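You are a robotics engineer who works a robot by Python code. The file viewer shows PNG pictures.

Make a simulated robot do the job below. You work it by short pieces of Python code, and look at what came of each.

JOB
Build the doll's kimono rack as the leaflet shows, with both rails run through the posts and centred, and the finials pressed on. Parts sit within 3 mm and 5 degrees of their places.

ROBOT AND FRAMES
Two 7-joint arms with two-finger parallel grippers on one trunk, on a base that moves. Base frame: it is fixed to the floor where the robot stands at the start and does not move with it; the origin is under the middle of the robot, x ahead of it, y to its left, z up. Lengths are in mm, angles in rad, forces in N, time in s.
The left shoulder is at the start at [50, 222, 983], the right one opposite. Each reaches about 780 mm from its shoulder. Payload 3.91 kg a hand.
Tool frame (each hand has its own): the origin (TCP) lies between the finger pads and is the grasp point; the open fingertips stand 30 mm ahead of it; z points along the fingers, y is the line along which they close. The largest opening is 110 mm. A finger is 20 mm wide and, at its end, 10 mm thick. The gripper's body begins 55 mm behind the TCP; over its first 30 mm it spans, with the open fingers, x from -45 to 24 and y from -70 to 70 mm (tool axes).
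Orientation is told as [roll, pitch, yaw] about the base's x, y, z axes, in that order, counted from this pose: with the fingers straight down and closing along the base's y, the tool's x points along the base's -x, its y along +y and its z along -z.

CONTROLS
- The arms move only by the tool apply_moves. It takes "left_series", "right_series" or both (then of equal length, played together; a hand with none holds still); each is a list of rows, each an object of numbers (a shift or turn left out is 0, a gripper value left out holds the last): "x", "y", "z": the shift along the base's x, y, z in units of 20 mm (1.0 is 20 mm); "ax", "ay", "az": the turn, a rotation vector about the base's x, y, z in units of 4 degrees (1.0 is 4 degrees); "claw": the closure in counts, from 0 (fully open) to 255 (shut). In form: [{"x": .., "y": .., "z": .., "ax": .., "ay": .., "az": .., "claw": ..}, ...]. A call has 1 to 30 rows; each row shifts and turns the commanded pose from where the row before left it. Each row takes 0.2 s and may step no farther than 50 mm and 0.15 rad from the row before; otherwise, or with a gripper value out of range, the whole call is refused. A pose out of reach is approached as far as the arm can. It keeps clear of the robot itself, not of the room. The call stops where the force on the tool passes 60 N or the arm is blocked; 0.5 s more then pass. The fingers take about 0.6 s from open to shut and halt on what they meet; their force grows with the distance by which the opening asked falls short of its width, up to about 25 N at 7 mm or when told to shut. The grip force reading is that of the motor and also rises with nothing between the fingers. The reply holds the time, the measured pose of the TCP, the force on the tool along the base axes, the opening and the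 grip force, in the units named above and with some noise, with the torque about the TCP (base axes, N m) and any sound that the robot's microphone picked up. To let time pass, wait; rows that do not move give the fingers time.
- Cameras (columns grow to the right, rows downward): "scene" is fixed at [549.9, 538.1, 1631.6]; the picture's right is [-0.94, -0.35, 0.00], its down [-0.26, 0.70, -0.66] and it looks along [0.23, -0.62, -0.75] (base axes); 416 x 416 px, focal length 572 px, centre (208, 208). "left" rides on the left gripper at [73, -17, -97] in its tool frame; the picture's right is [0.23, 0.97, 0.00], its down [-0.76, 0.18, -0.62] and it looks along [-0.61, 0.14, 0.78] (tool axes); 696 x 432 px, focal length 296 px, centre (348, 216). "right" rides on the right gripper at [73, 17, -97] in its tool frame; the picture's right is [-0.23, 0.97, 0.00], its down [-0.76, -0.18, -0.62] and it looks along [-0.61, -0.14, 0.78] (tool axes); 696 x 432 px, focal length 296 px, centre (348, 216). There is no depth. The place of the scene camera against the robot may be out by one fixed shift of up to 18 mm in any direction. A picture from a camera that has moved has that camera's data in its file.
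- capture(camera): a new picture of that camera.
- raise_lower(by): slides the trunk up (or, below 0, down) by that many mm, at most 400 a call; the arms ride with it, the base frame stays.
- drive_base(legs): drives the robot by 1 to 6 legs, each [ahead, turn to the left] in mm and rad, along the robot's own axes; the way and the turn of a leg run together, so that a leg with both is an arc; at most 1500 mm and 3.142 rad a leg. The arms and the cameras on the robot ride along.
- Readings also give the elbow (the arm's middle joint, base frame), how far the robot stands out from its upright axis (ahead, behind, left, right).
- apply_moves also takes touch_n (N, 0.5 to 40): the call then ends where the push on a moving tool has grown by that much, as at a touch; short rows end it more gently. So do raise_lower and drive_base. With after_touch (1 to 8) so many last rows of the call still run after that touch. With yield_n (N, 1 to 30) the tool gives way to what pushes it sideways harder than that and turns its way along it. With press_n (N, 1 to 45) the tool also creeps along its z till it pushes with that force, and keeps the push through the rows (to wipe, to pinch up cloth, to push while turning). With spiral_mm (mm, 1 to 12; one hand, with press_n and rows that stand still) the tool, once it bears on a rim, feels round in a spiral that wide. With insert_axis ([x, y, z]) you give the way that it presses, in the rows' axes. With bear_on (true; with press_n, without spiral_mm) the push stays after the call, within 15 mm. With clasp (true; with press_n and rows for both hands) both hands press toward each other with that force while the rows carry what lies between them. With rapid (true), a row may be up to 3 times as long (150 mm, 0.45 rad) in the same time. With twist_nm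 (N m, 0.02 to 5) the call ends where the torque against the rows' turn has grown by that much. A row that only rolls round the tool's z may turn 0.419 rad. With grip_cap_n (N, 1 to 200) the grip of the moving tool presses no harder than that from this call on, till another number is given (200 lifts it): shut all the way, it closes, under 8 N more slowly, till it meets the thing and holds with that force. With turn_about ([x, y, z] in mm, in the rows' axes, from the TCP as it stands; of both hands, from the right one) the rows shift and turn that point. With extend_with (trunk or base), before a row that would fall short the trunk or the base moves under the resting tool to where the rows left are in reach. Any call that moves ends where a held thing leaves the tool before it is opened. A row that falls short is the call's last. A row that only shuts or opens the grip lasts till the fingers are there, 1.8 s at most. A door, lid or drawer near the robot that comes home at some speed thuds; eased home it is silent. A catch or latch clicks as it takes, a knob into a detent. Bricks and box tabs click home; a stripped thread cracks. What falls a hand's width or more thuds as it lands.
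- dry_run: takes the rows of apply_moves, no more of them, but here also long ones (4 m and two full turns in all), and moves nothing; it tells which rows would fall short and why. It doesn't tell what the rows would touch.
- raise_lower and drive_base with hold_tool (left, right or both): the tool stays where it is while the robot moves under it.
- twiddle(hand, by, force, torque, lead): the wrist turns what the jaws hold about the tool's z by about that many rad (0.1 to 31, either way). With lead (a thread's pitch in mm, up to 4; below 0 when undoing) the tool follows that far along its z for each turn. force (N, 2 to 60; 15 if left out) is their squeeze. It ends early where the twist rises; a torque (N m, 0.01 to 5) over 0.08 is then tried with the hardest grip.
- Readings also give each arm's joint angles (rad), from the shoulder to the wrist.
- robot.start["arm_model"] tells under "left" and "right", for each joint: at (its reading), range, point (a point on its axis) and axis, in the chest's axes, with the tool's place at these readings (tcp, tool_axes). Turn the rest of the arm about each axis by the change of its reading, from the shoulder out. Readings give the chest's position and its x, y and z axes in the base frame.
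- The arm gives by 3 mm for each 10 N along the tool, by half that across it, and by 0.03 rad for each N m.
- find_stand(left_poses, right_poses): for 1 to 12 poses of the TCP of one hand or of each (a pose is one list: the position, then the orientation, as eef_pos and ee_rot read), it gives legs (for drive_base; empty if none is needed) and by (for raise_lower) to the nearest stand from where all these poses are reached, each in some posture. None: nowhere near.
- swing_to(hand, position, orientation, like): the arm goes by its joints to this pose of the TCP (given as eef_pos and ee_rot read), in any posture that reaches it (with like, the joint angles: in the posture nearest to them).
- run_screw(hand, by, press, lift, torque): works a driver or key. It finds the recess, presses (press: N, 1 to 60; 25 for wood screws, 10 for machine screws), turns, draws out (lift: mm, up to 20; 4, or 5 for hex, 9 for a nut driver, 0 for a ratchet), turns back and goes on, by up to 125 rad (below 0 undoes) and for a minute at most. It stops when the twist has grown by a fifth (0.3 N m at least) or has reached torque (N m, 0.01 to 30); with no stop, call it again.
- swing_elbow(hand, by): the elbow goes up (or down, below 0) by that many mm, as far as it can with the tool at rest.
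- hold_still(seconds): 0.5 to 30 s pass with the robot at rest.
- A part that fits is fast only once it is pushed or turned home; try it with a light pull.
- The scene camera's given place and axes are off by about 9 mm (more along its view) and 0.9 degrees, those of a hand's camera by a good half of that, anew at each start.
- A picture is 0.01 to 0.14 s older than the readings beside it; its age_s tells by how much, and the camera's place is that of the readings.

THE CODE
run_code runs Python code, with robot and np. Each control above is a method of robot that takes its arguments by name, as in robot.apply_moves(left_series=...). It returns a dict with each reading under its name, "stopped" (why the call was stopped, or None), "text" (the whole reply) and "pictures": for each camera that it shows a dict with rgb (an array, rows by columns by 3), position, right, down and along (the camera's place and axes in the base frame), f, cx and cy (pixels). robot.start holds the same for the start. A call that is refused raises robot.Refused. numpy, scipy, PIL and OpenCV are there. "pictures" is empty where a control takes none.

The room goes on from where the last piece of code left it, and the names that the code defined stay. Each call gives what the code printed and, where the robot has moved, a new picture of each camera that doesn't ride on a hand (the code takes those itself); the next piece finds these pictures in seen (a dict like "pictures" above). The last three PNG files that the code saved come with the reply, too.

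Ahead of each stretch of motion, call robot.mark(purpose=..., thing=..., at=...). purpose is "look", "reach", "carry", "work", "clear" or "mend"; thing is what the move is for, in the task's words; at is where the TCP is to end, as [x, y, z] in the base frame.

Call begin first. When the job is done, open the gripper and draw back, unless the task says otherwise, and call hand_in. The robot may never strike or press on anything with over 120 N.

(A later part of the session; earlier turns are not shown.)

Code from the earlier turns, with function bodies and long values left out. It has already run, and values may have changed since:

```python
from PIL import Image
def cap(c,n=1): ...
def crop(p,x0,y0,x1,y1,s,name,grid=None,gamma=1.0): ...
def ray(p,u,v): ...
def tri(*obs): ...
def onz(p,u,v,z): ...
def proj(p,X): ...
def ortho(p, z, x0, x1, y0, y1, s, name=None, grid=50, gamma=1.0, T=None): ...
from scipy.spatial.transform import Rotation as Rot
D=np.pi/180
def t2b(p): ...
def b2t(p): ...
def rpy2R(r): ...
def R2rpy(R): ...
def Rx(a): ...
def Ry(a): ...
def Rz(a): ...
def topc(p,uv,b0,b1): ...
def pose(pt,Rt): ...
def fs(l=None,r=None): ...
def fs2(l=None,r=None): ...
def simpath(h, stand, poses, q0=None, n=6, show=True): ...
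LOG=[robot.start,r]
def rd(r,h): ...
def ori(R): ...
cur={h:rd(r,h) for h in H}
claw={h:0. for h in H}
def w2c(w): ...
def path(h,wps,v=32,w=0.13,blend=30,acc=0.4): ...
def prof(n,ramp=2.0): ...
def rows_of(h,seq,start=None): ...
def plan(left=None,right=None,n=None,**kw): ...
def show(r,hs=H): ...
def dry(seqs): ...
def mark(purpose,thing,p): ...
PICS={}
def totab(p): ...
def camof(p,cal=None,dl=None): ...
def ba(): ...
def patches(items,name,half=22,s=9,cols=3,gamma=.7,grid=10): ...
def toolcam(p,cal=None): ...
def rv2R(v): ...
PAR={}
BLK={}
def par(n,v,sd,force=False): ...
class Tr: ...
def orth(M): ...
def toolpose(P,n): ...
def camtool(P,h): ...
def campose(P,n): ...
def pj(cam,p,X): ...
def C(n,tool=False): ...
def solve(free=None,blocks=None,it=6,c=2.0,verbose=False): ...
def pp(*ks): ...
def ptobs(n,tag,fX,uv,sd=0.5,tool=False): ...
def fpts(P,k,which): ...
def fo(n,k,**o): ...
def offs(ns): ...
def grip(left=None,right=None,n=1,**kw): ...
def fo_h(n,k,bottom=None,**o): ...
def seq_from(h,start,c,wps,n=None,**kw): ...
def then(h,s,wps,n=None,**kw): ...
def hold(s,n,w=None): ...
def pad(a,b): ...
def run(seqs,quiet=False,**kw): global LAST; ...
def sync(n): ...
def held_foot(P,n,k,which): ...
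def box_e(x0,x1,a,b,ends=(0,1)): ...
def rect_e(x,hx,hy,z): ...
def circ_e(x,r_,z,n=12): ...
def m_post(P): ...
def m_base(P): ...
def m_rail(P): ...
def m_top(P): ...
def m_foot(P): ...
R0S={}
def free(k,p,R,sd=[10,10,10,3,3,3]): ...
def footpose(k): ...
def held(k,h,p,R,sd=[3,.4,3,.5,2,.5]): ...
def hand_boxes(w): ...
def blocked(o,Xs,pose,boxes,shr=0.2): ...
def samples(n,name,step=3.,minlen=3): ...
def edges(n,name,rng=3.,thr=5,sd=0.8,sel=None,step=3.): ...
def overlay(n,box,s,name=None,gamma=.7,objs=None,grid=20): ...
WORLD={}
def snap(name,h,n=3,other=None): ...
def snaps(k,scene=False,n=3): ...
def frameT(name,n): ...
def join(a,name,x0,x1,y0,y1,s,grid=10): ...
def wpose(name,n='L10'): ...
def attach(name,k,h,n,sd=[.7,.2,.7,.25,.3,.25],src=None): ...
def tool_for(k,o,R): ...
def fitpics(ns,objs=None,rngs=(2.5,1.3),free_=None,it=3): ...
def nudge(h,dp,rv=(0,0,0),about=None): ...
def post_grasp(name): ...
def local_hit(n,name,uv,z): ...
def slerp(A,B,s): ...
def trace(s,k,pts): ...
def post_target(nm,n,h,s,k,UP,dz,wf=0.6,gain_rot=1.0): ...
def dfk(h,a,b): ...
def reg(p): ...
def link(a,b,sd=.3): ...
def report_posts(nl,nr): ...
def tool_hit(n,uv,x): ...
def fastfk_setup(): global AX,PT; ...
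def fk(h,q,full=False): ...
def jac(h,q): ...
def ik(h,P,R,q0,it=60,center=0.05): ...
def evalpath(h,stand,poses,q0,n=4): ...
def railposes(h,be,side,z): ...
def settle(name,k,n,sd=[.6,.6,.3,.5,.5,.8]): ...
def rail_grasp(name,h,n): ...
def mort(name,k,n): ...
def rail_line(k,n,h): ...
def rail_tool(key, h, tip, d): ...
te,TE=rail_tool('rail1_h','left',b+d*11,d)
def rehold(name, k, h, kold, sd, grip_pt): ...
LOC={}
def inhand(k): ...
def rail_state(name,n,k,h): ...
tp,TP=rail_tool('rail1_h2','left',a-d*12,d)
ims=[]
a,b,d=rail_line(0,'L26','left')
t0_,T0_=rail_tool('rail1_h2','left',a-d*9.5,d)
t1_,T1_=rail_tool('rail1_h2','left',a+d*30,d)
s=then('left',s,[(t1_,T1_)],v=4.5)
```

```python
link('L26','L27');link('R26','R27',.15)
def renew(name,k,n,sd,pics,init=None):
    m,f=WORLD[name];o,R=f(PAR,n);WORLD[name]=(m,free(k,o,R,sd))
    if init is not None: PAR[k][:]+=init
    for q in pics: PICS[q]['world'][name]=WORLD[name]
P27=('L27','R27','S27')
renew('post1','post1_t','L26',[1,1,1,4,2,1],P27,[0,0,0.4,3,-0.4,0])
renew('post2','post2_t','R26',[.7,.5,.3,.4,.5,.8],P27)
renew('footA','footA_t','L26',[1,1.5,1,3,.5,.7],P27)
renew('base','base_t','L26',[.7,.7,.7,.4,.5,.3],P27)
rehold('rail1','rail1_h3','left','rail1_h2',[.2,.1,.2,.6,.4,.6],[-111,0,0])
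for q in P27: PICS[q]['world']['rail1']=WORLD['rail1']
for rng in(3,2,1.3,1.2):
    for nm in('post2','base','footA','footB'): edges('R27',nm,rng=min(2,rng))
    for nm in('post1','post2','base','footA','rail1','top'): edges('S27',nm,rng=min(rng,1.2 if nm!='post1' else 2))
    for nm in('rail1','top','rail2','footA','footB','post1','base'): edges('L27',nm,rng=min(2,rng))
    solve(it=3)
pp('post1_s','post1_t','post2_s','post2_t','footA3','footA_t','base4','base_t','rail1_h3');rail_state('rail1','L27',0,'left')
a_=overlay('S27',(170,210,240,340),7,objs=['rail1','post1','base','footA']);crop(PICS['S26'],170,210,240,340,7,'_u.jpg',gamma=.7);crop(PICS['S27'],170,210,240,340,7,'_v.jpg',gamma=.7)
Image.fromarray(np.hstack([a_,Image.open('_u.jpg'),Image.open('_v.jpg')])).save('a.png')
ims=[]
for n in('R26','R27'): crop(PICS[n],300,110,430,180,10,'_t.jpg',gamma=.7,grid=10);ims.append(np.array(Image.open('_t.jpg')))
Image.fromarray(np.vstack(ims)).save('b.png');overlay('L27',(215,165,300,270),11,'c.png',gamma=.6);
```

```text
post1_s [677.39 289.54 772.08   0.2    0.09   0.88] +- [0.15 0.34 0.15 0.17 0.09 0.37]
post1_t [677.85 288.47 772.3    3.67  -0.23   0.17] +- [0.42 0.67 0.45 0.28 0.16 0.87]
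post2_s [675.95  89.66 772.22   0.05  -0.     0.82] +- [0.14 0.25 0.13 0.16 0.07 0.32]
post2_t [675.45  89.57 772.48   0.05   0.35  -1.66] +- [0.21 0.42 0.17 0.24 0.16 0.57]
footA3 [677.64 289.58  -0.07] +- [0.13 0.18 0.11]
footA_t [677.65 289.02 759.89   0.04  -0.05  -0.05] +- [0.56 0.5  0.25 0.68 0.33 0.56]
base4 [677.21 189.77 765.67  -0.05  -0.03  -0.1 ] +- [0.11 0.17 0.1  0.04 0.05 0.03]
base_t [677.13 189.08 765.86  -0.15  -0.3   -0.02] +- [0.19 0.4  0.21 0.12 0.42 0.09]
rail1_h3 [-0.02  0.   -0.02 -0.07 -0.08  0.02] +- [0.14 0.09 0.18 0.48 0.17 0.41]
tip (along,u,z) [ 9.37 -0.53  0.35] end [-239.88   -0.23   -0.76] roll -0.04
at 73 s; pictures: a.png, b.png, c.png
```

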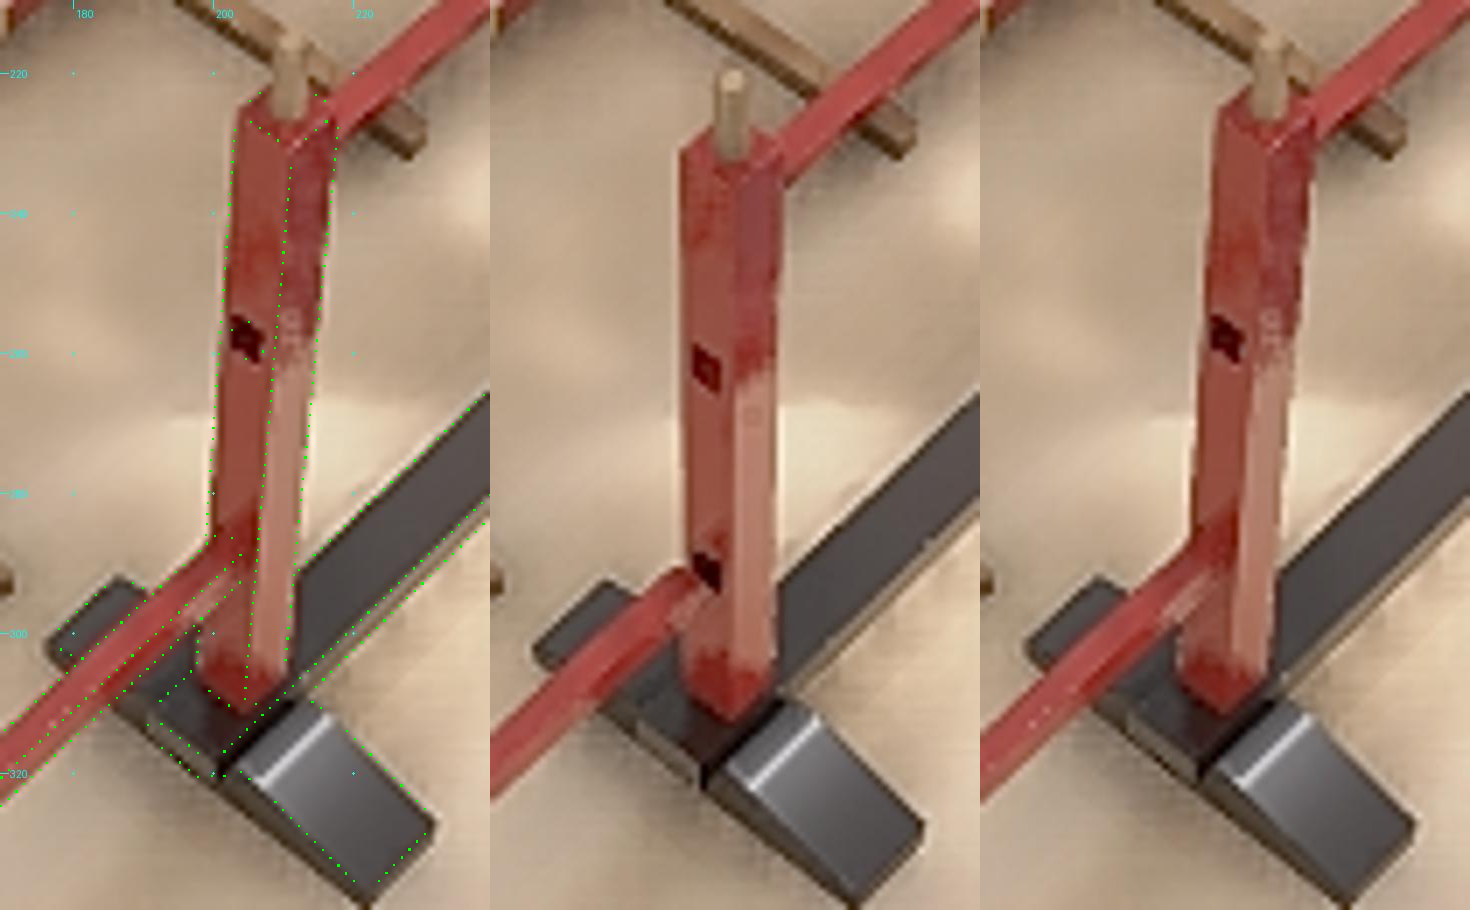

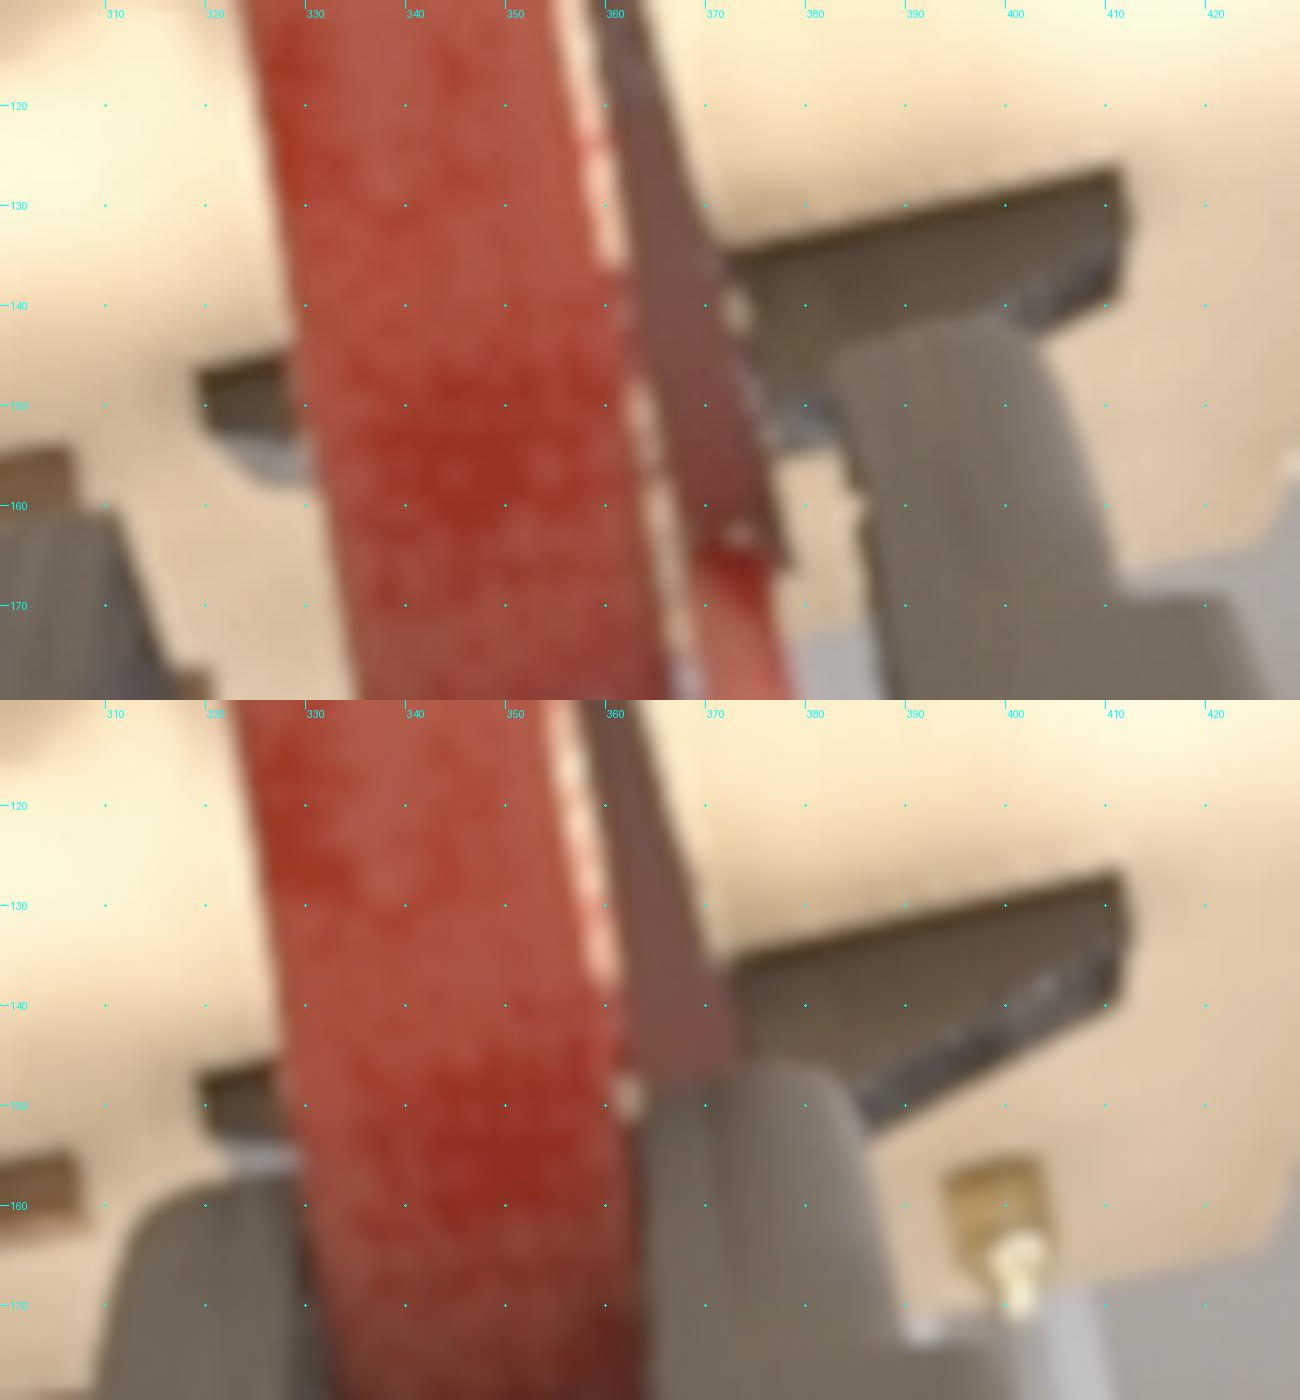

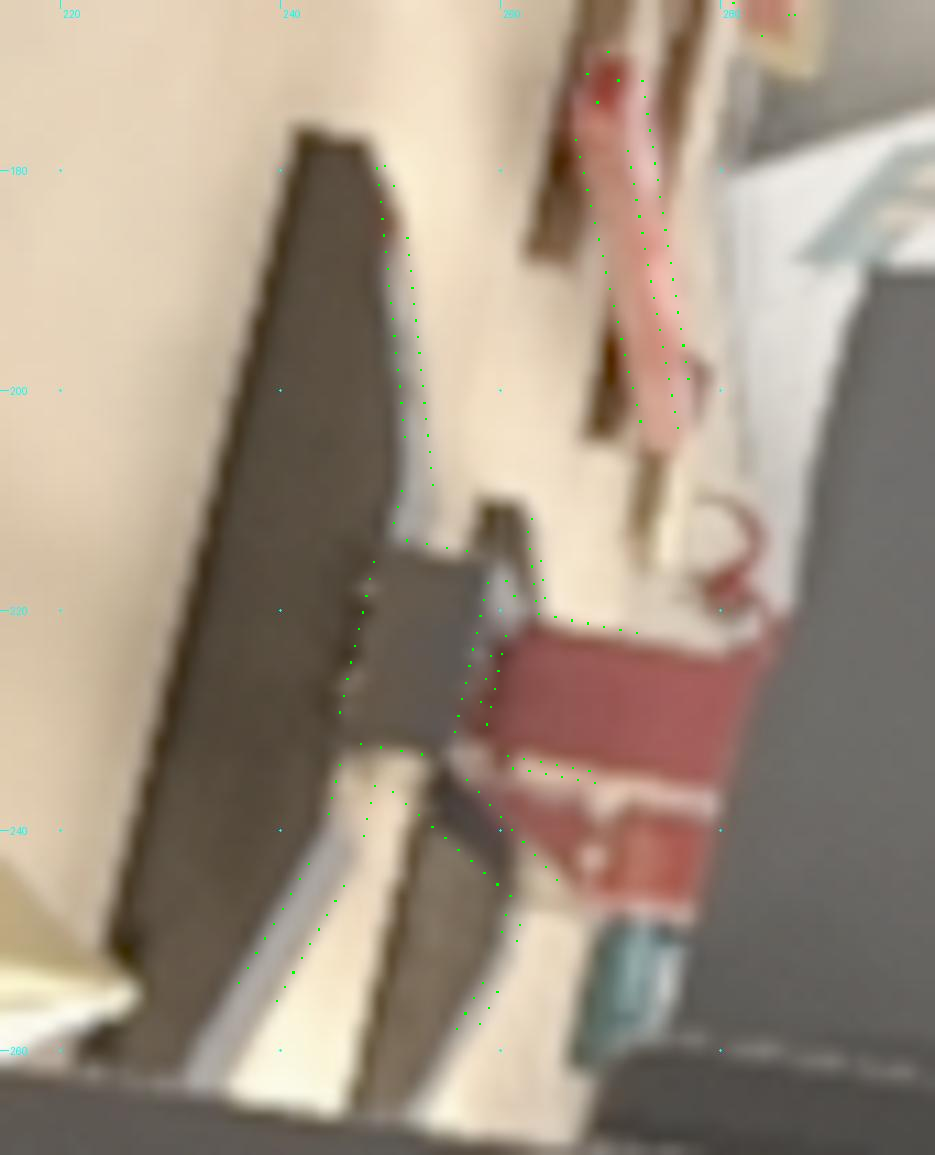

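```python
def vcam(h,p,R):
    t,Cm=camtool(PAR,h);o=np.array(p)+R@t;M=R@Cm;return dict(position=o,right=M[:,0],down=M[:,1],along=M[:,2],f=295.5,cx=348,cy=216)
def visible(h,p,R,w,X):
    c=vcam(h,p,R);X=np.array(X,float);return proj(c,X).round(0).tolist(),(~blocked(c['position'],X,(np.array(p,float),R),hand_boxes(w))).tolist()
for t in(0,15,25):
    R=ori(Ry(t)@Rz(180));p=np.array([677.4,289.5,970])-R[:,2]*17
    print('R',t,p.round(0),visible('right',p,R,16,[[676,98,832],[676,150,832],[676,90,980]]))
    p=np.array([676,89.6,970])-R[:,2]*17
    print('L',t,visible('left',p,R,16,[[677,281,912],[677,240,912],[677,289,980]]))
def hand_pts(w,h):
    B=[([-24,-58,-125],[24,58,-55]),([-45,-28,-125],[0,28,-55]),([-11,w/2,-55],[11,w/2+12,30]),([-11,-w/2-12,-55],[11,-w/2,30]),([-11,w/2,-55],[11,w/2+18,12]),([-11,-w/2-18,-55],[11,-w/2,12]),([-45,-45,-235],[45,45,-125]),([24,-25,-135],[100,25,-85])]
    B[-1]=([24,-38,-135],[102,15,-82]) if h=='left' else([24,-15,-135],[102,38,-82])
    P_=[]
    for lo,hi in B:
        g=np.meshgrid(*[np.linspace(a,b,max(2,int((b-a)/7)+2)) for a,b in zip(lo,hi)],indexing='ij');g=np.stack(g,-1).reshape(-1,3)
        P_.append(g[(np.isclose(g,lo)|np.isclose(g,hi)).any(1)])
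    return np.vstack(P_)
def clearance(h,seq,names,n,extra=()):
    out=[]
    obs=[(wpose(nm,n),WORLD[nm][0](PAR)[1]) for nm in names]+list(extra)
    for p,R,c in seq:
        X_=hand_pts(110*(1-c/255),h)@R.T+p;best=1e9
        for (o,Ro),bs in obs:
            Y=(X_-o)@Ro
            for lo,hi in bs: best=min(best,np.linalg.norm(np.maximum(0,np.maximum(np.array(lo)-Y,Y-np.array(hi))),axis=1).min())
        out.append(best)
    return np.round(out,0)
RH=ori(Ry(15)@Rz(180));ph=np.array([677.6,289.3,970])-RH[:,2]*17
sync('R27');p0,R0_=cur['right'];c0=claw['right'];claw['right']=w2c(40)
wr=[(p0-R0_[:,2]*55,None),([695,15,990],slerp(R0_,RH,.5)),([700,100,1068],slerp(R0_,RH,.9)),(ph+[10,-6,68],RH,62),(ph+[0,-5,0],RH,62)]
s=plan(right=wr,blend=22)['right'];claw['right']=c0
print(clearance('right',s,['post1','post2'],'R27'));dry(dict(right=s))
```

```text
R 0 [677. 290. 987.] ([[594.0, 38.0], [522.0, 55.0], [875.0, 97.0]], [True, True, True])
L 0 ([[2.0, 67.0], [83.0, 85.0], [-189.0, 104.0]], [True, True, True])
R 15 [682. 290. 986.] ([[613.0, -20.0], [532.0, 2.0], [867.0, 103.0]], [True, True, True])
L 15 ([[-16.0, 37.0], [72.0, 58.0], [-183.0, 111.0]], [True, True, True])
R 25 [685. 290. 985.] ([[634.0, -66.0], [544.0, -40.0], [861.0, 107.0]], [True, True, True])
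L 25 ([[-33.0, 17.0], [61.0, 39.0], [-177.0, 115.0]], [True, True, True])
[11. 12. 21. 24. 25. 26. 28. 29. 29. 21. 15.  7. 18. 26. 31. 33. 51. 41. 25. 28. 21. 15. 14. 14.]
24 rows; dry: every row is in reach
at 73 s; pictures: scene
```

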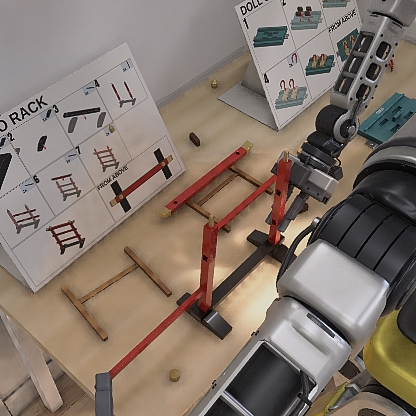

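```python
RH=ori(Rz(180));ph=np.array([677.6,289.3,987])
mark('mend','the left post',ph)
grip(right=40,quiet=True)
wr=[(p0-R0_[:,2]*55,None),([695,5,1000],slerp(R0_,RH,.5)),([695,60,1078],slerp(R0_,RH,.85)),(ph+[0,-7,72],RH,62),(ph+[0,-5,0],RH,62)]
s=plan(right=wr,blend=22)['right'];cl=clearance('right',s,['post1','post2'],'R27');print(cl)
assert cl.min()>9
r=run(dict(right=s))
snaps(28,scene=True)
overlay('R28',(200,0,696,290),2.8,'a.png');overlay('S28',(150,130,330,350),5,'c.png',objs=['rail1','post1','post2','base','footA']);
```

```text
[11. 12. 22. 26. 28. 31. 35. 37. 39. 36. 31. 24. 29. 39. 45. 36. 36. 53. 42. 29. 31. 21. 15. 14. 14.]
t 80.2 stopped: None
 r p [678.3 284.6 987.1] dp [0.7 0.3 0.1] dR [0.17 0.   0.22] F [-0.4 -0.9  0. ] M [ 0.02 -0.    0.01] w 61.8 f 0.1 q [ 1.68 -0.25 -1.75  1.51 -1.46  1.37  1.74] el [ 705.    2. 1234.]
 chest z 1206.7 ["right joints allow a turn about the tool's z of: [1.222, -4.712]"]
at 80 s; pictures: scene, a.png, c.png
```

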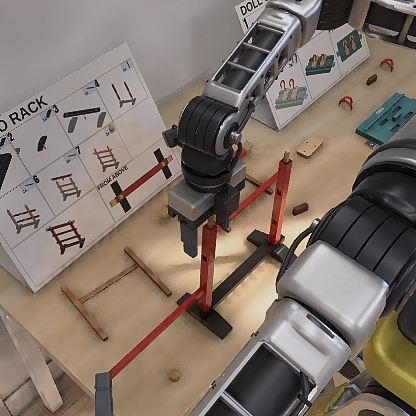

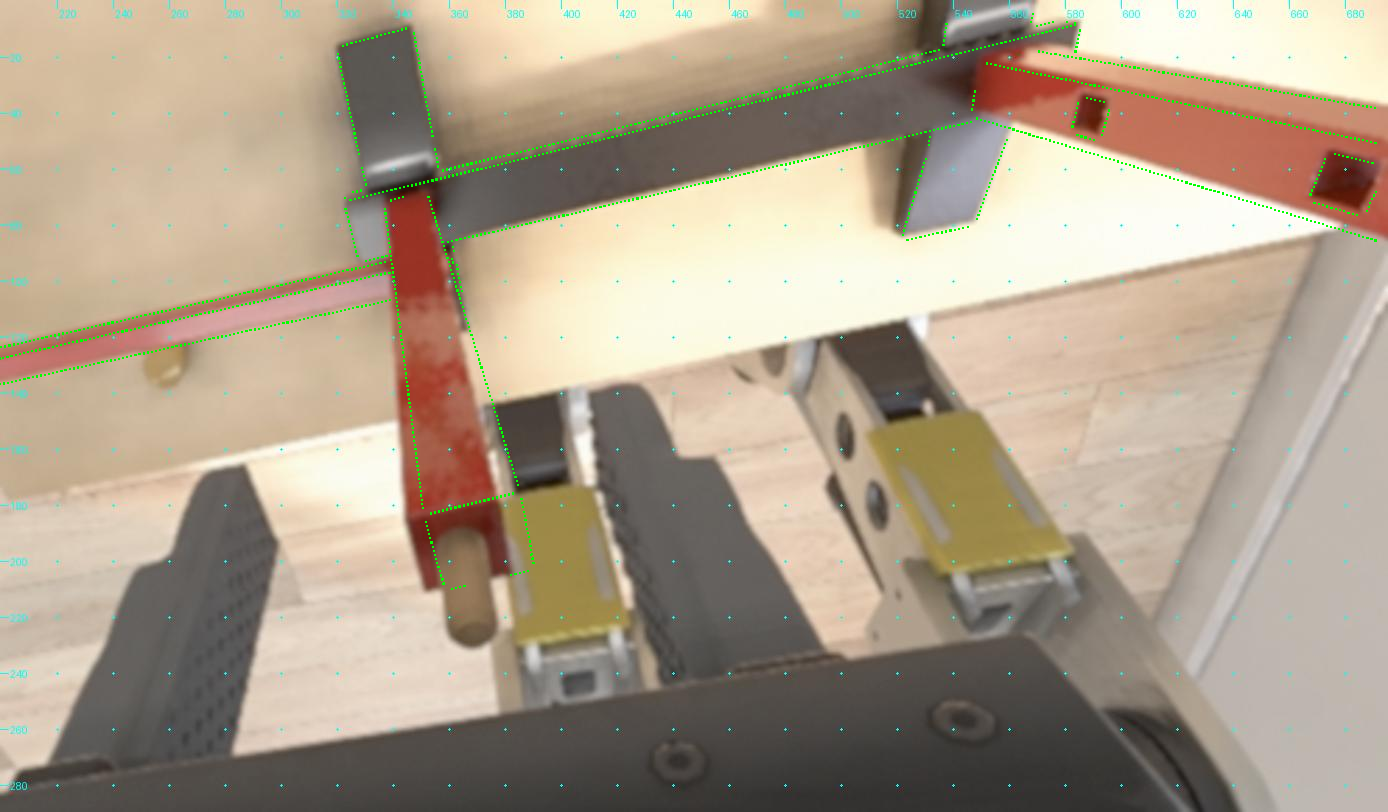

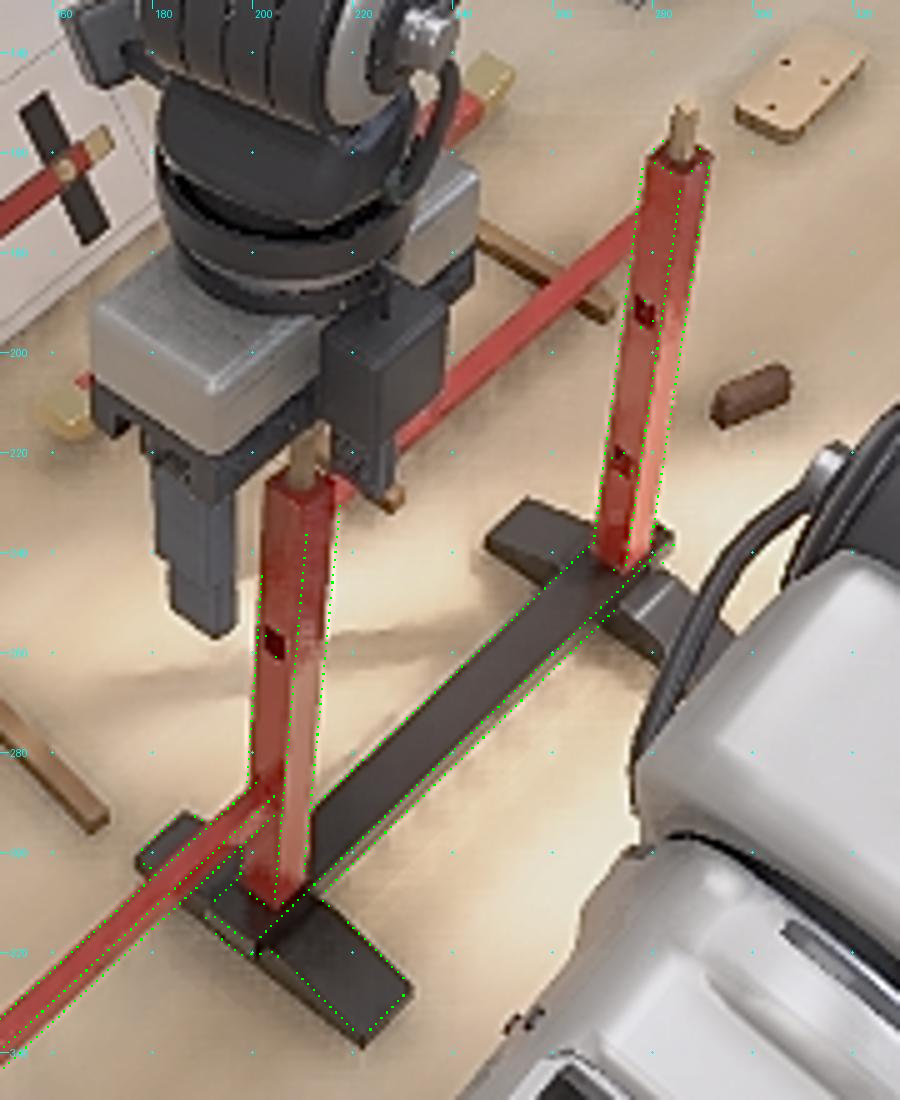

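```python
link('L27','L28',.2)
def newstate(k,prev,spec,pics):
    for nm,sd in spec.items(): renew(nm,nm+'_%s'%k,prev,sd,pics)
def fit3(k,objs,rngs=(3,2,1.3,1.2),scene_rng=1.3,pics='LRS'):
    for rng in rngs:
        for c in pics:
            n='%s%s'%(c,k)
            if n in PICS:
                for nm in objs: edges(n,nm,rng=min(rng,scene_rng) if c=='S' else rng)
        solve(it=3)
def scene_mask(n,polys):
    pass
P28=('L28','R28','S28')
newstate(28,'L27',dict(post1=[1,1.5,.5,2,1,1],post2=[1,1.5,.3,.7,.5,1.5],base=[1,1.5,.3,.1,.2,.3],footA=[1,1.5,.3,.5,.3,1],footB=[1,1.5,.3,.3,.3,1]),P28)
PAR['post1_28'][[1,3]]+=[-.5,-1];PAR['base_28'][1]-=.8;PAR['post2_28'][1]-=.8;PAR['footB_28'][1]-=.8
ALL=['post1','post2','base','footA','footB','rail1']
fit3(28,ALL)
def rack(n):
    for nm in('post1','post2'):
        o,R=wpose(nm,n);print(nm,'base',o.round(2),'top',(o+R[:,0]*210).round(2),'lean u,v (deg)',(R[:2,0]/D).round(2),'yaw',(np.arctan(R[1,1]/R[0,1])/D).round(1))
    o,R=wpose('base',n);print('bar holes',(o-R[:,0]*100).round(2),(o+R[:,0]*100).round(2),'feet',wpose('footA',n)[0].round(2),wpose('footB',n)[0].round(2))
rack('R28');rail_state('rail1','L28',0,'left');pp('d_R28')
overlay('R28',(200,0,696,290),2.8,'a.png');
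```

```text
post1 base [677.99 286.85 772.25] top [676.36 278.2  982.07] lean u,v (deg) [-0.44 -2.36] yaw 0.8
post2 base [676.68  88.83 772.41] top [676.9   88.18 982.41] lean u,v (deg) [ 0.06 -0.18] yaw -0.3
bar holes [677.42 288.44 765.8 ] [676.88  88.45 765.92] feet [678.03 288.88 759.88] [676.6   88.48 759.55]
tip (along,u,z) [ 8.84 -0.99  1.35] end [-240.35    0.94   -0.45] roll -0.27
d_R28 [-0.18 -0.36  0.68 -0.03  0.03 -0.04] +- [0.29 0.32 0.36 0.05 0.05 0.05]
at 80 s; pictures: a.png
```

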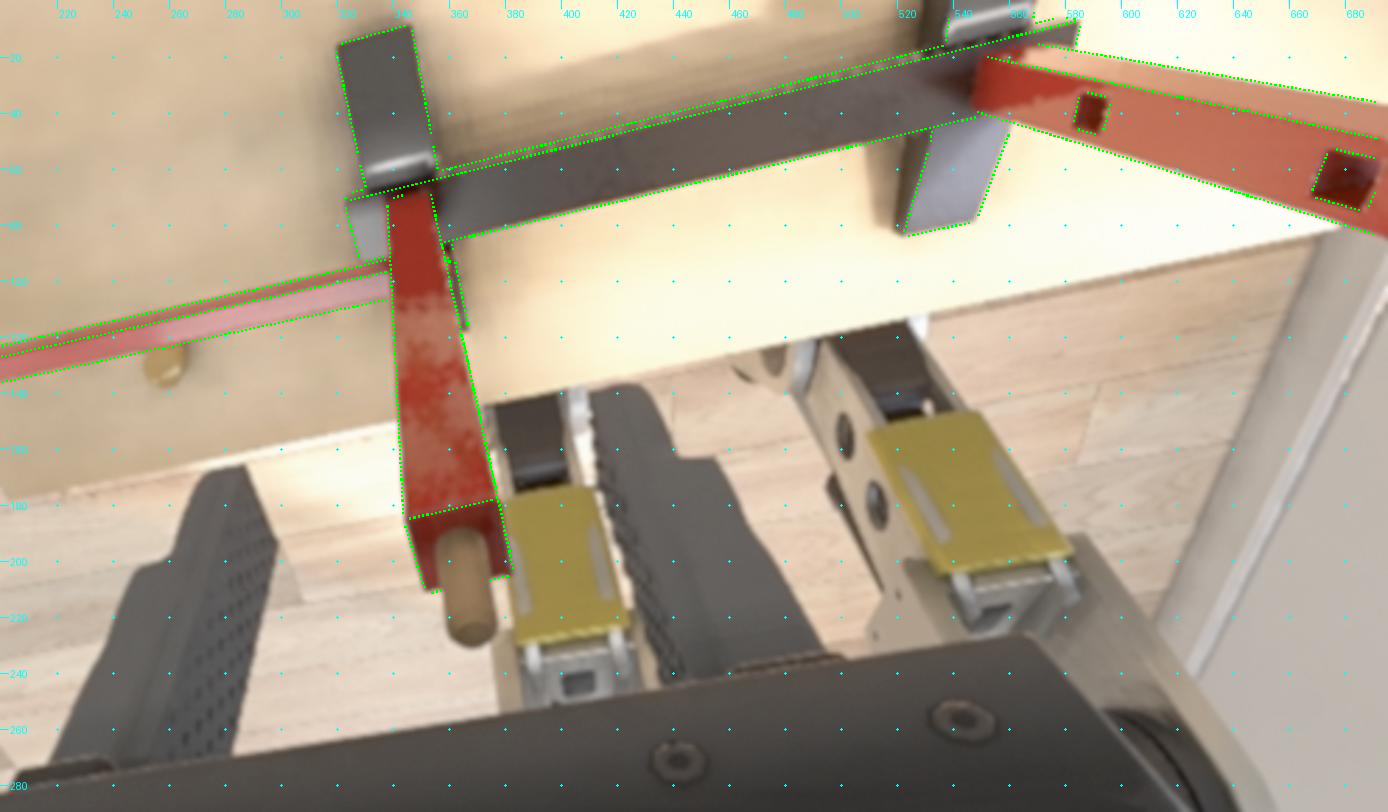

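```python
sync('R28');pg=np.array([677.6,288.3,987.])
s=plan(right=[(pg,RH,40)],n=2)['right']
s+=[(pg,RH,w2c(w)) for w in(32,25,18,0)]
mark('mend','the left post',pg)
r=run(dict(right=s),quiet=True)
r=run(dict(right=hold([(pg+[0,0,-1.3],RH,255.),(pg+[0,0,-2.6],RH,255.)],2)));show(r,('left',))
snaps(29,scene=True);link('L28','L29',.2);link('R28','R29')
P29=('L29','R29','S29')
newstate(29,'R28',dict(post1=[1,1.5,.5,2,1,1],post2=[.5,.7,.2,.4,.4,1],base=[.5,.7,.2,.1,.1,.2],footA=[.5,.7,.2,.3,.3,.5],footB=[.5,.7,.2,.2,.2,.5]),P29)
PAR['post1_29'][[1,3]]+=[1.2,-2.36]
rehold('rail1','rail1_h4','left','rail1_h2',[.2,.1,.2,.5,.3,.5],[-111,0,0])
for q in P29: PICS[q]['world']['rail1']=WORLD['rail1']
fit3(29,ALL);rack('R29');rail_state('rail1','L29',0,'left');pp('rail1_h4')
overlay('R29',(0,0,696,290),2,'a.png');overlay('R29',(300,60,420,140),10,'b.png');
```

```text
t 83.5 stopped: None
 r p [678.6 287.3 985.5] dp [ 1.  -1.   1.1] dR [-0.11  0.06 -0.29] F [-0.8 -1.   5. ] M [-0.12  0.03  0.  ] w 15.0 f 25.0 q [ 1.67 -0.27 -1.75  1.48 -1.45  1.37  1.74] el [ 704.    5. 1230.]
 chest z 1206.7 ["right joints allow a turn about the tool's z of: [1.222, -4.712]"]
t 83.5 stopped: None
 l p [661.6 525.  831. ] dp [0.1 0.  0.4] dR [ 0.16  0.01 -0.  ] F [-0.5  0.8 -0.1] M [0.16 0.03 0.06] w 11.1 f 25.3 q [ 0.03  1.29 -1.29  1.32  0.77  1.33 -1.38] el [ 434.  633. 1105.]
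 chest z 1206.7 ["right joints allow a turn about the tool's z of: [1.222, -4.712]"]
post1 base [678.41 288.11 772.48] top [674.63 289.77 982.44] lean u,v (deg) [-1.03  0.45] yaw -0.3
post2 base [676.73  89.28 772.34] top [676.91  88.71 982.34] lean u,v (deg) [ 0.05 -0.16] yaw -0.4
bar holes [677.63 288.93 765.75] [677.    88.93 765.84] feet [678.14 289.03 759.82] [676.59  88.58 759.55]
tip (along,u,z) [13.79 -0.13  0.28] end [-235.47    1.07   -1.48] roll -0.15
rail1_h4 [-0.07  0.01  0.08 -0.18 -0.01 -0.  ] +- [0.14 0.09 0.17 0.39 0.1  0.33]
at 84 s; pictures: scene, a.png, b.png
```

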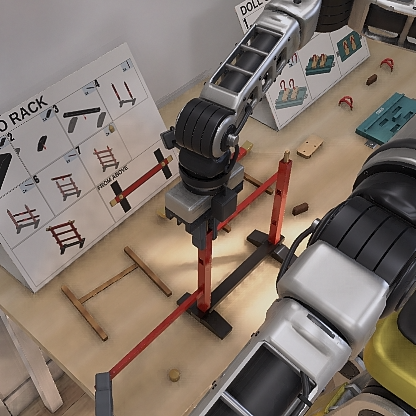

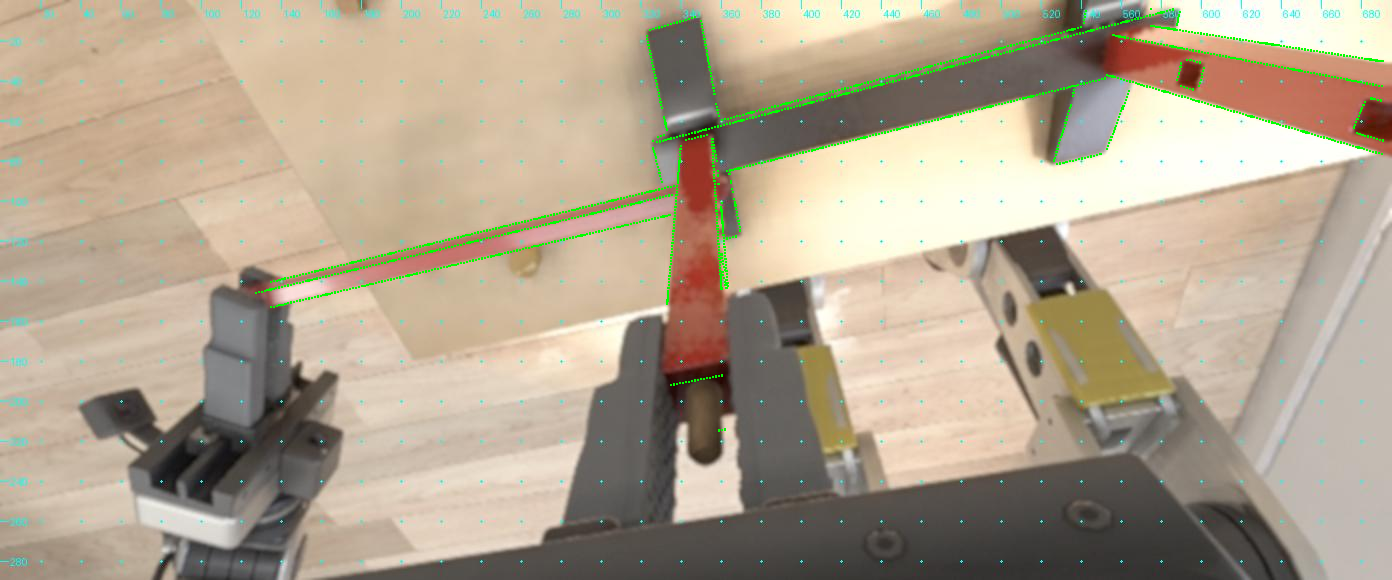

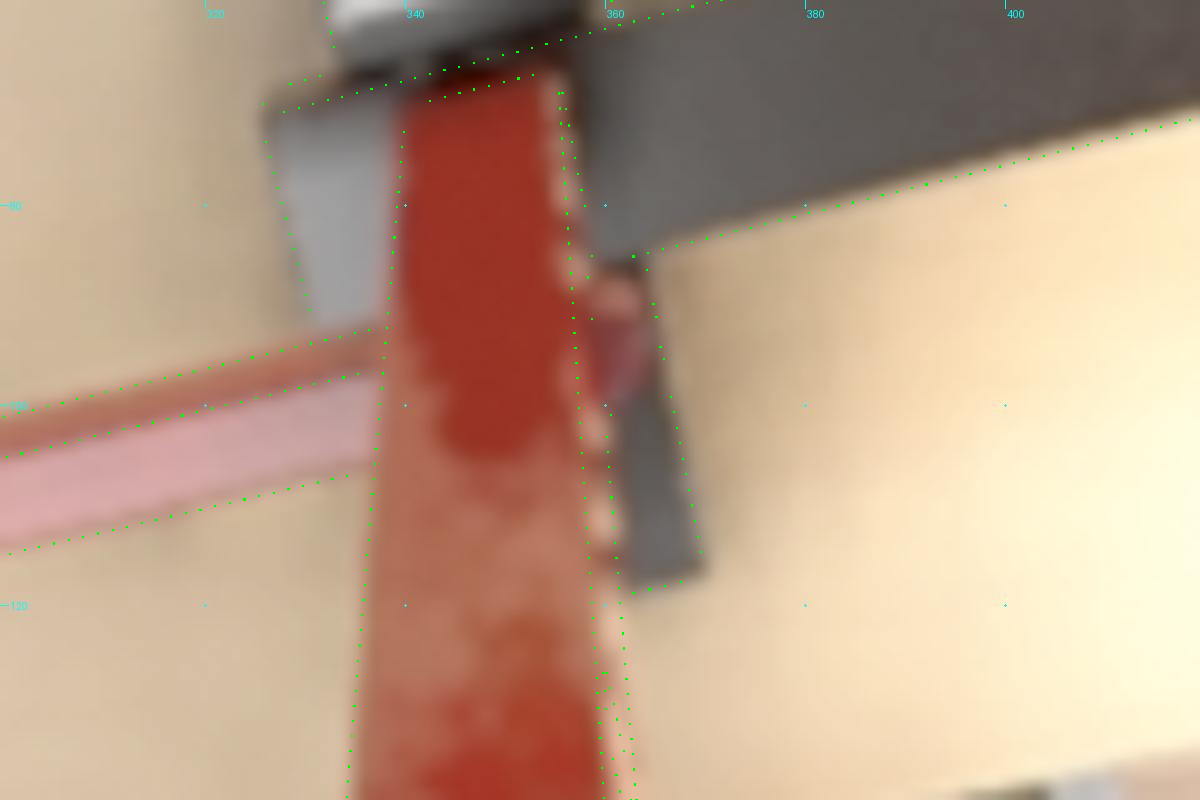

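```python
crop(PICS['R29'],320,140,380,240,10,'a.png',gamma=.5,grid=10)
def orient_hist(h,ns):
    for a,b in zip(ns[:-1],ns[1:]):
        Ra,Rb=fk(h,PICS[a]['q'])[1],fk(h,PICS[b]['q'])[1]
        print(a,b,'fk',(Rot.from_matrix(Rb@Ra.T).as_rotvec()/D).round(2),dfk(h,a,b).round(2),'fit',(Rot.from_matrix(toolpose(PAR,b)[1]@toolpose(PAR,a)[1].T).as_rotvec()/D).round(2),(toolpose(PAR,b)[0]-toolpose(PAR,a)[0]).round(2))
orient_hist('left',['L25','L26','L27','L28','L29'])
print([ (b2t(x['left_wrist_torque']).round(2).tolist(),b2t(x['left_force']).round(1).tolist()) for x in LOG[-9:]])
```

```text
L25 L26 fk [-0.01  0.26 -0.05] [-69.95  -6.94   0.82] fit [-0.01  0.13  0.03] [-69.19  -7.35   1.26]
L26 L27 fk [-0.48 -0.07  0.1 ] [  0.76 -26.4   -1.07] fit [-0.46  0.07 -0.03] [  0.2  -26.25  -1.12]
L27 L28 fk [ 0.04 -0.04 -0.05] [0.1  0.23 0.36] fit [-0.02 -0.01 -0.09] [0.08 0.2  0.45]
L28 L29 fk [0.03 0.2  0.05] [-0.59 -0.44 -0.76] fit [ 0.06 -0.04  0.15] [-0.48 -0.48 -0.55]
[([0.01, -0.01, -0.01], [0.9, -0.2, 1.0]), ([0.05, 0.02, -0.02], [-0.7, 0.4, -0.1]), ([0.02, 0.02, 0.03], [-0.2, -0.3, -1.0]), ([0.05, -0.0, -0.02], [-0.2, 1.0, -1.1]), ([0.16, -0.03, 0.03], [0.5, 1.0, -0.5]), ([0.1, 0.02, 0.03], [0.5, 0.3, -0.5]), ([0.09, -0.01, 0.01], [0.6, 0.2, -0.7]), ([0.12, 0.03, 0.04], [0.4, -0.5, 0.3]), ([0.16, 0.03, 0.06], [-0.5, 0.8, -0.1])]
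at 84 s; pictures: a.png
```

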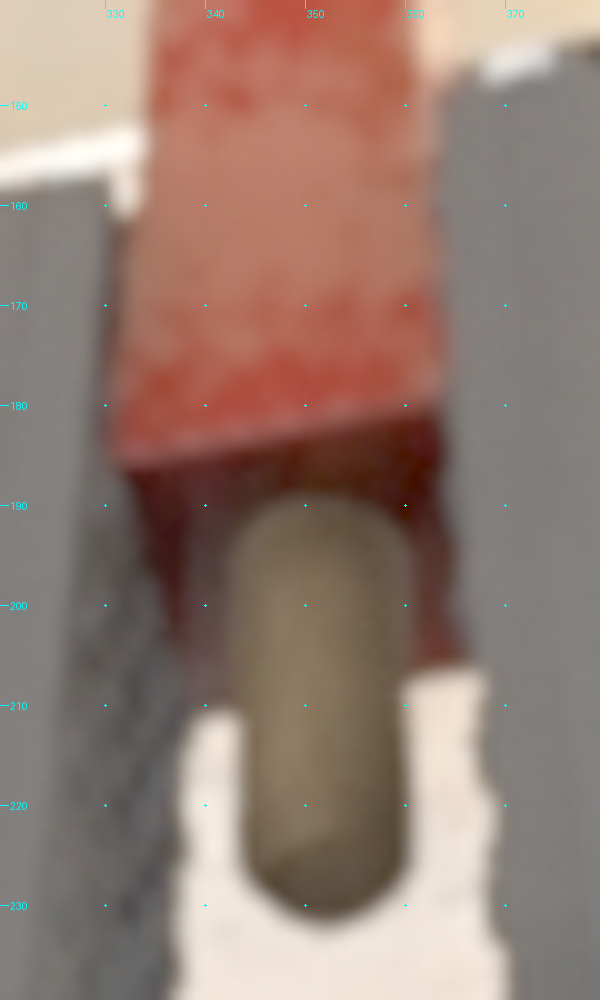

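```python
def objpts(n,name,L): 
    return lambda P:(lambda o,R:np.array(L(P),float)@R.T+o)(*PICS[n]['world'][name][1](P,n))
o,R=wpose('post1','R29');print(R.round(2))
ptobs('R29','p1top',objpts('R29','post1',lambda P:[[P['post'][0],P['post'][1],P['post'][2]],[P['post'][0],P['post'][1],-P['post'][2]]]),[(330.5,186.5),(363.7,180)])
BLK.pop('R29:e:post1');solve(it=4)
fit3(29,ALL,rngs=(1.5,1.2));rack('R29');rail_state('rail1','L29',0,'left');pp('rail1_h4','rail1_h2');print(BLK['R29:p1top'](PAR))
```

```text
[[-0.02  1.    0.01]
 [ 0.01 -0.01  1.  ]
 [ 1.    0.02 -0.01]]
post1 base [678.23 288.16 772.1 ] top [677.55 288.34 982.1 ] lean u,v (deg) [-0.18  0.05] yaw 1.1
post2 base [676.7   89.25 772.36] top [676.82  88.66 982.36] lean u,v (deg) [ 0.03 -0.16] yaw -0.3
bar holes [677.66 288.9  765.76] [676.98  88.9  765.86] feet [678.12 288.98 759.81] [676.58  88.54 759.55]
tip (along,u,z) [13.45 -0.85  0.7 ] end [-235.81   -0.48   -0.63] roll -0.15
rail1_h4 [-0.08  0.01  0.09 -0.2  -0.05 -0.01] +- [0.14 0.09 0.17 0.39 0.1  0.33]
rail1_h2 [ 0.01  0.04  0.02  0.24 -0.18  0.28] +- [0.24 0.11 0.36 0.38 0.12 0.32]
[[-0.273  0.796]
 [ 0.413 -0.791]]
at 84 s; pictures: none, as the robot has not moved
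```

```python
a,b,d=rail_line(0,'R29','left');print(a,b,d)
p,R=toolpose(PAR,'L29');cur['left']=(p,Rx(-0.17)@R)
t0_,T0_=rail_tool('rail1_h2','left',a+d*20,d);t1_,T1_=rail_tool('rail1_h2','left',a+d*105,d)
print(Rot.from_matrix(T0_@cur['left'][1].T).as_rotvec()/D,t0_-p)
s=plan(left=[(t0_,T0_)],n=2)['left'];s=then('left',s,[(t1_,T1_)],v=5)
mark('work','the first rail',te)
r=run(dict(left=s),touch_n=4);show(r,('right',))
snaps(30,scene=True);link('L29','L30');link('R29','R30',.15)
P30=('L30','R30','S30')
newstate(30,'R29',dict(post1=[.4,.6,.2,.3,.2,.5],post2=[.4,.6,.2,.3,.3,.5],base=[.4,.6,.2,.1,.1,.15],footA=[.4,.6,.2,.2,.2,.4],footB=[.4,.6,.2,.2,.2,.4]),P30)
rehold('rail1','rail1_h5','left','rail1_h2',[.15,.1,.15,.2,.2,.2],[-111,0,0])
for q in P30: PICS[q]['world']['rail1']=WORLD['rail1']
fit3(30,ALL,rngs=(2,1.3,1.2));rack('R30');rail_state('rail1','L30',0,'left');pp('rail1_h5')
overlay('R30',(100,0,696,290),2.3,'a.png');
```

```text
[678.034 288.212 831.857] [676.736  89.084 832.12 ] [-0.007 -1.     0.001]
[0.346 0.004 0.037] [ 0.476 -6.68   0.627]
t 88.2 stopped: None
 l p [661.2 432.2 831.1] dp [ 0.2  0.  -0.3] dR [-0.15  0.02 -0.46] F [-0.2  0.3  0.5] M [ 0.08 -0.01  0.  ] w 11.1 f 25.2 q [-0.    1.25 -1.25  1.59  0.82  1.12 -1.61] el [ 431.  630. 1095.]
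 chest z 1206.7 ["left joints allow a turn about the tool's z of: [1.396, -4.712]"]
t 88.2 stopped: None
 r p [678.6 287.3 985.5] dp [ 1.  -1.   1.1] dR [-0.11  0.06 -0.29] F [-0.1 -1.1  3.8] M [-0.12  0.04 -0.01] w 15.0 f 25.2 q [ 1.67 -0.27 -1.75  1.48 -1.45  1.37  1.74] el [ 704.    5. 1230.]
 chest z 1206.7 ["left joints allow a turn about the tool's z of: [1.396, -4.712]"]
post1 base [678.23 288.11 772.08] top [677.69 288.23 982.08] lean u,v (deg) [-0.15  0.03] yaw 0.9
post2 base [676.76  89.24 772.34] top [676.88  88.52 982.34] lean u,v (deg) [ 0.03 -0.2 ] yaw -0.3
bar holes [677.82 288.83 765.87] [677.    88.83 765.85] feet [678.18 288.92 759.75] [676.69  88.48 759.58]
tip (along,u,z) [104.16  -0.64   0.45] end [-145.05   -0.34    0.24] roll -0.01
rail1_h5 [ 0.02  0.01 -0.04  0.02  0.42  0.03] +- [0.11 0.09 0.13 0.17 0.08 0.16]
at 88 s; pictures: scene, a.png
```

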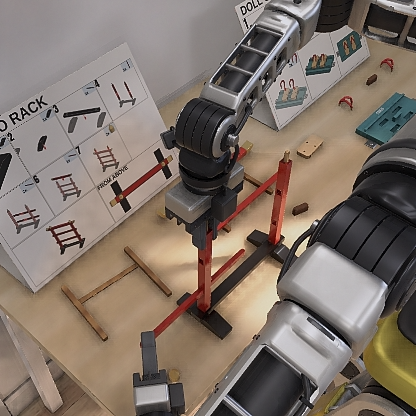

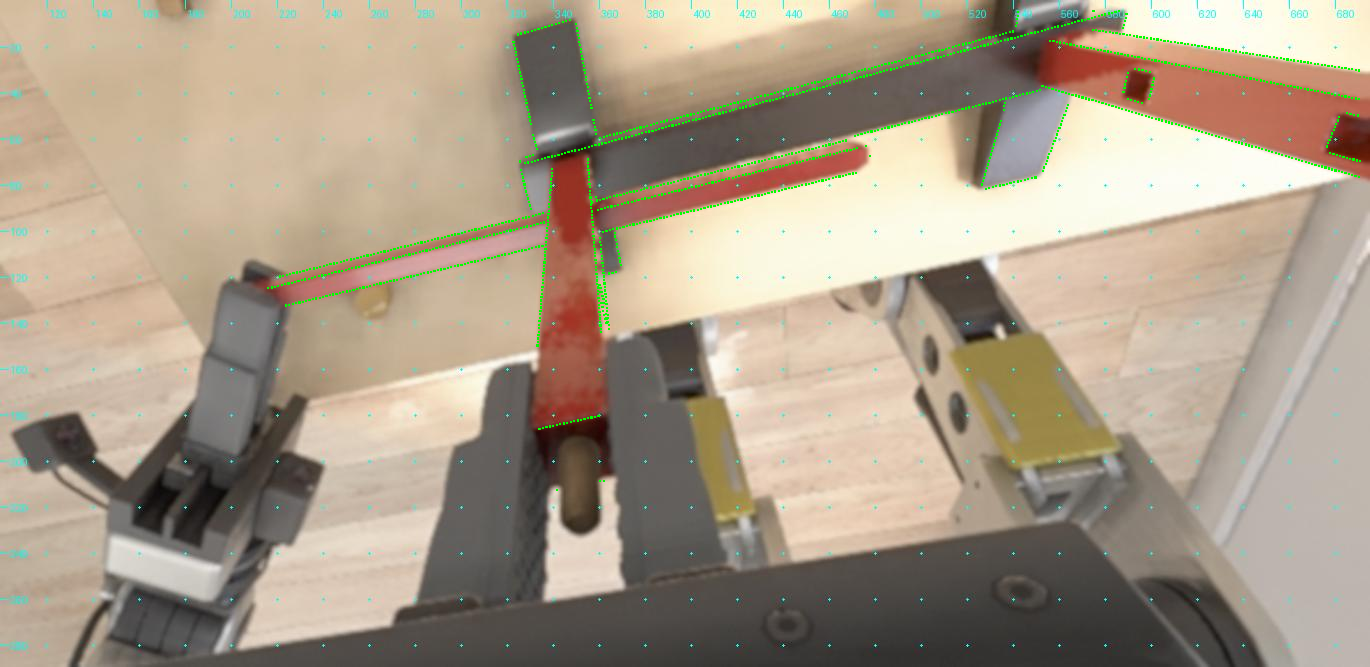

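```python
a,b,d=rail_line(0,'R30','left');Lr=np.linalg.norm(b-a);sync('L30')
t0_,T0_=rail_tool('rail1_h5','left',a+d*120,d);t1_,T1_=rail_tool('rail1_h5','left',b-d*13,d)
print(Rot.from_matrix(T0_@cur['left'][1].T).as_rotvec()/D,t0_-cur['left'][0])
r=run(plan(left=[(t0_,T0_),(t1_,T1_)],v=5,blend=1),touch_n=4)
def railstep(k,prev,h,name,kold,knew,mk,objs,sdh=[.15,.1,.15,.2,.25,.2],sdp=None):
    snaps(k,scene=True);oth='R' if h=='left' else 'L';me='L' if h=='left' else 'R'
    link('%s%s'%(me,prev),'%s%s'%(me,k));link('%s%s'%(oth,prev),'%s%s'%(oth,k),.15);Pk=['%s%s'%(c,k) for c in 'LRS']
    sp=dict(post1=[.4,.6,.2,.3,.2,.5],post2=[.4,.6,.2,.3,.3,.5],base=[.4,.6,.2,.1,.1,.15],footA=[.4,.6,.2,.2,.2,.4],footB=[.4,.6,.2,.2,.2,.4]);sp.update(sdp or {})
    newstate(k,'%s%s'%(oth,prev),sp,Pk)
    rehold(name,knew,h,kold,sdh,[-111 if h=='left' else 111,0,0])
    for q in Pk: PICS[q]['world'][name]=WORLD[name]
    fit3(k,objs,rngs=(2,1.3,1.2));rack('%s%s'%(oth,k));rail_state(name,'%s%s'%(me,k),mk,h);pp(knew)
railstep(31,30,'left','rail1','rail1_h5','rail1_h6',0,ALL)
overlay('R31',(530,0,650,80),11,'a.png');overlay('S31',(245,200,295,250),18,'b.png',objs=['rail1','post2']);overlay('L31',(150,100,520,300),3.7,'c.png');
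```

```text
[0.049 0.014 0.069] [  0.242 -15.865  -0.212]
t 92.4 stopped: None
 l p [660.9 350.8 830.8] dp [ 0.3 -0.3 -0.6] dR [-0.07 -0.02  0.47] F [-0.6 -0.4 -0.2] M [ 0.06  0.   -0.02] w 11.0 f 24.9 q [ 0.    1.14 -1.26  1.74  0.92  0.96 -1.84] el [ 430.  615. 1066.]
 chest z 1208.5 ["left joints allow a turn about the tool's z of: [1.222, -4.887]"]
post1 base [678.1  287.95 772.05] top [677.59 288.03 982.05] lean u,v (deg) [-0.14  0.02] yaw 0.5
post2 base [676.89  89.62 772.24] top [676.88  88.44 982.23] lean u,v (deg) [-0.   -0.32] yaw -0.1
bar holes [677.82 288.72 765.88] [676.96  88.72 765.8 ] feet [678.1  288.65 759.72] [676.8   88.55 759.61]
tip (along,u,z) [185.41   1.     1.61] end [-63.77  -0.36   0.28] roll -0.04
rail1_h6 [-0.02  0.04  0.01 -0.14 -0.05 -0.13] +- [0.11 0.09 0.13 0.17 0.08 0.16]
at 92 s; pictures: scene, a.png, b.png, c.png
```

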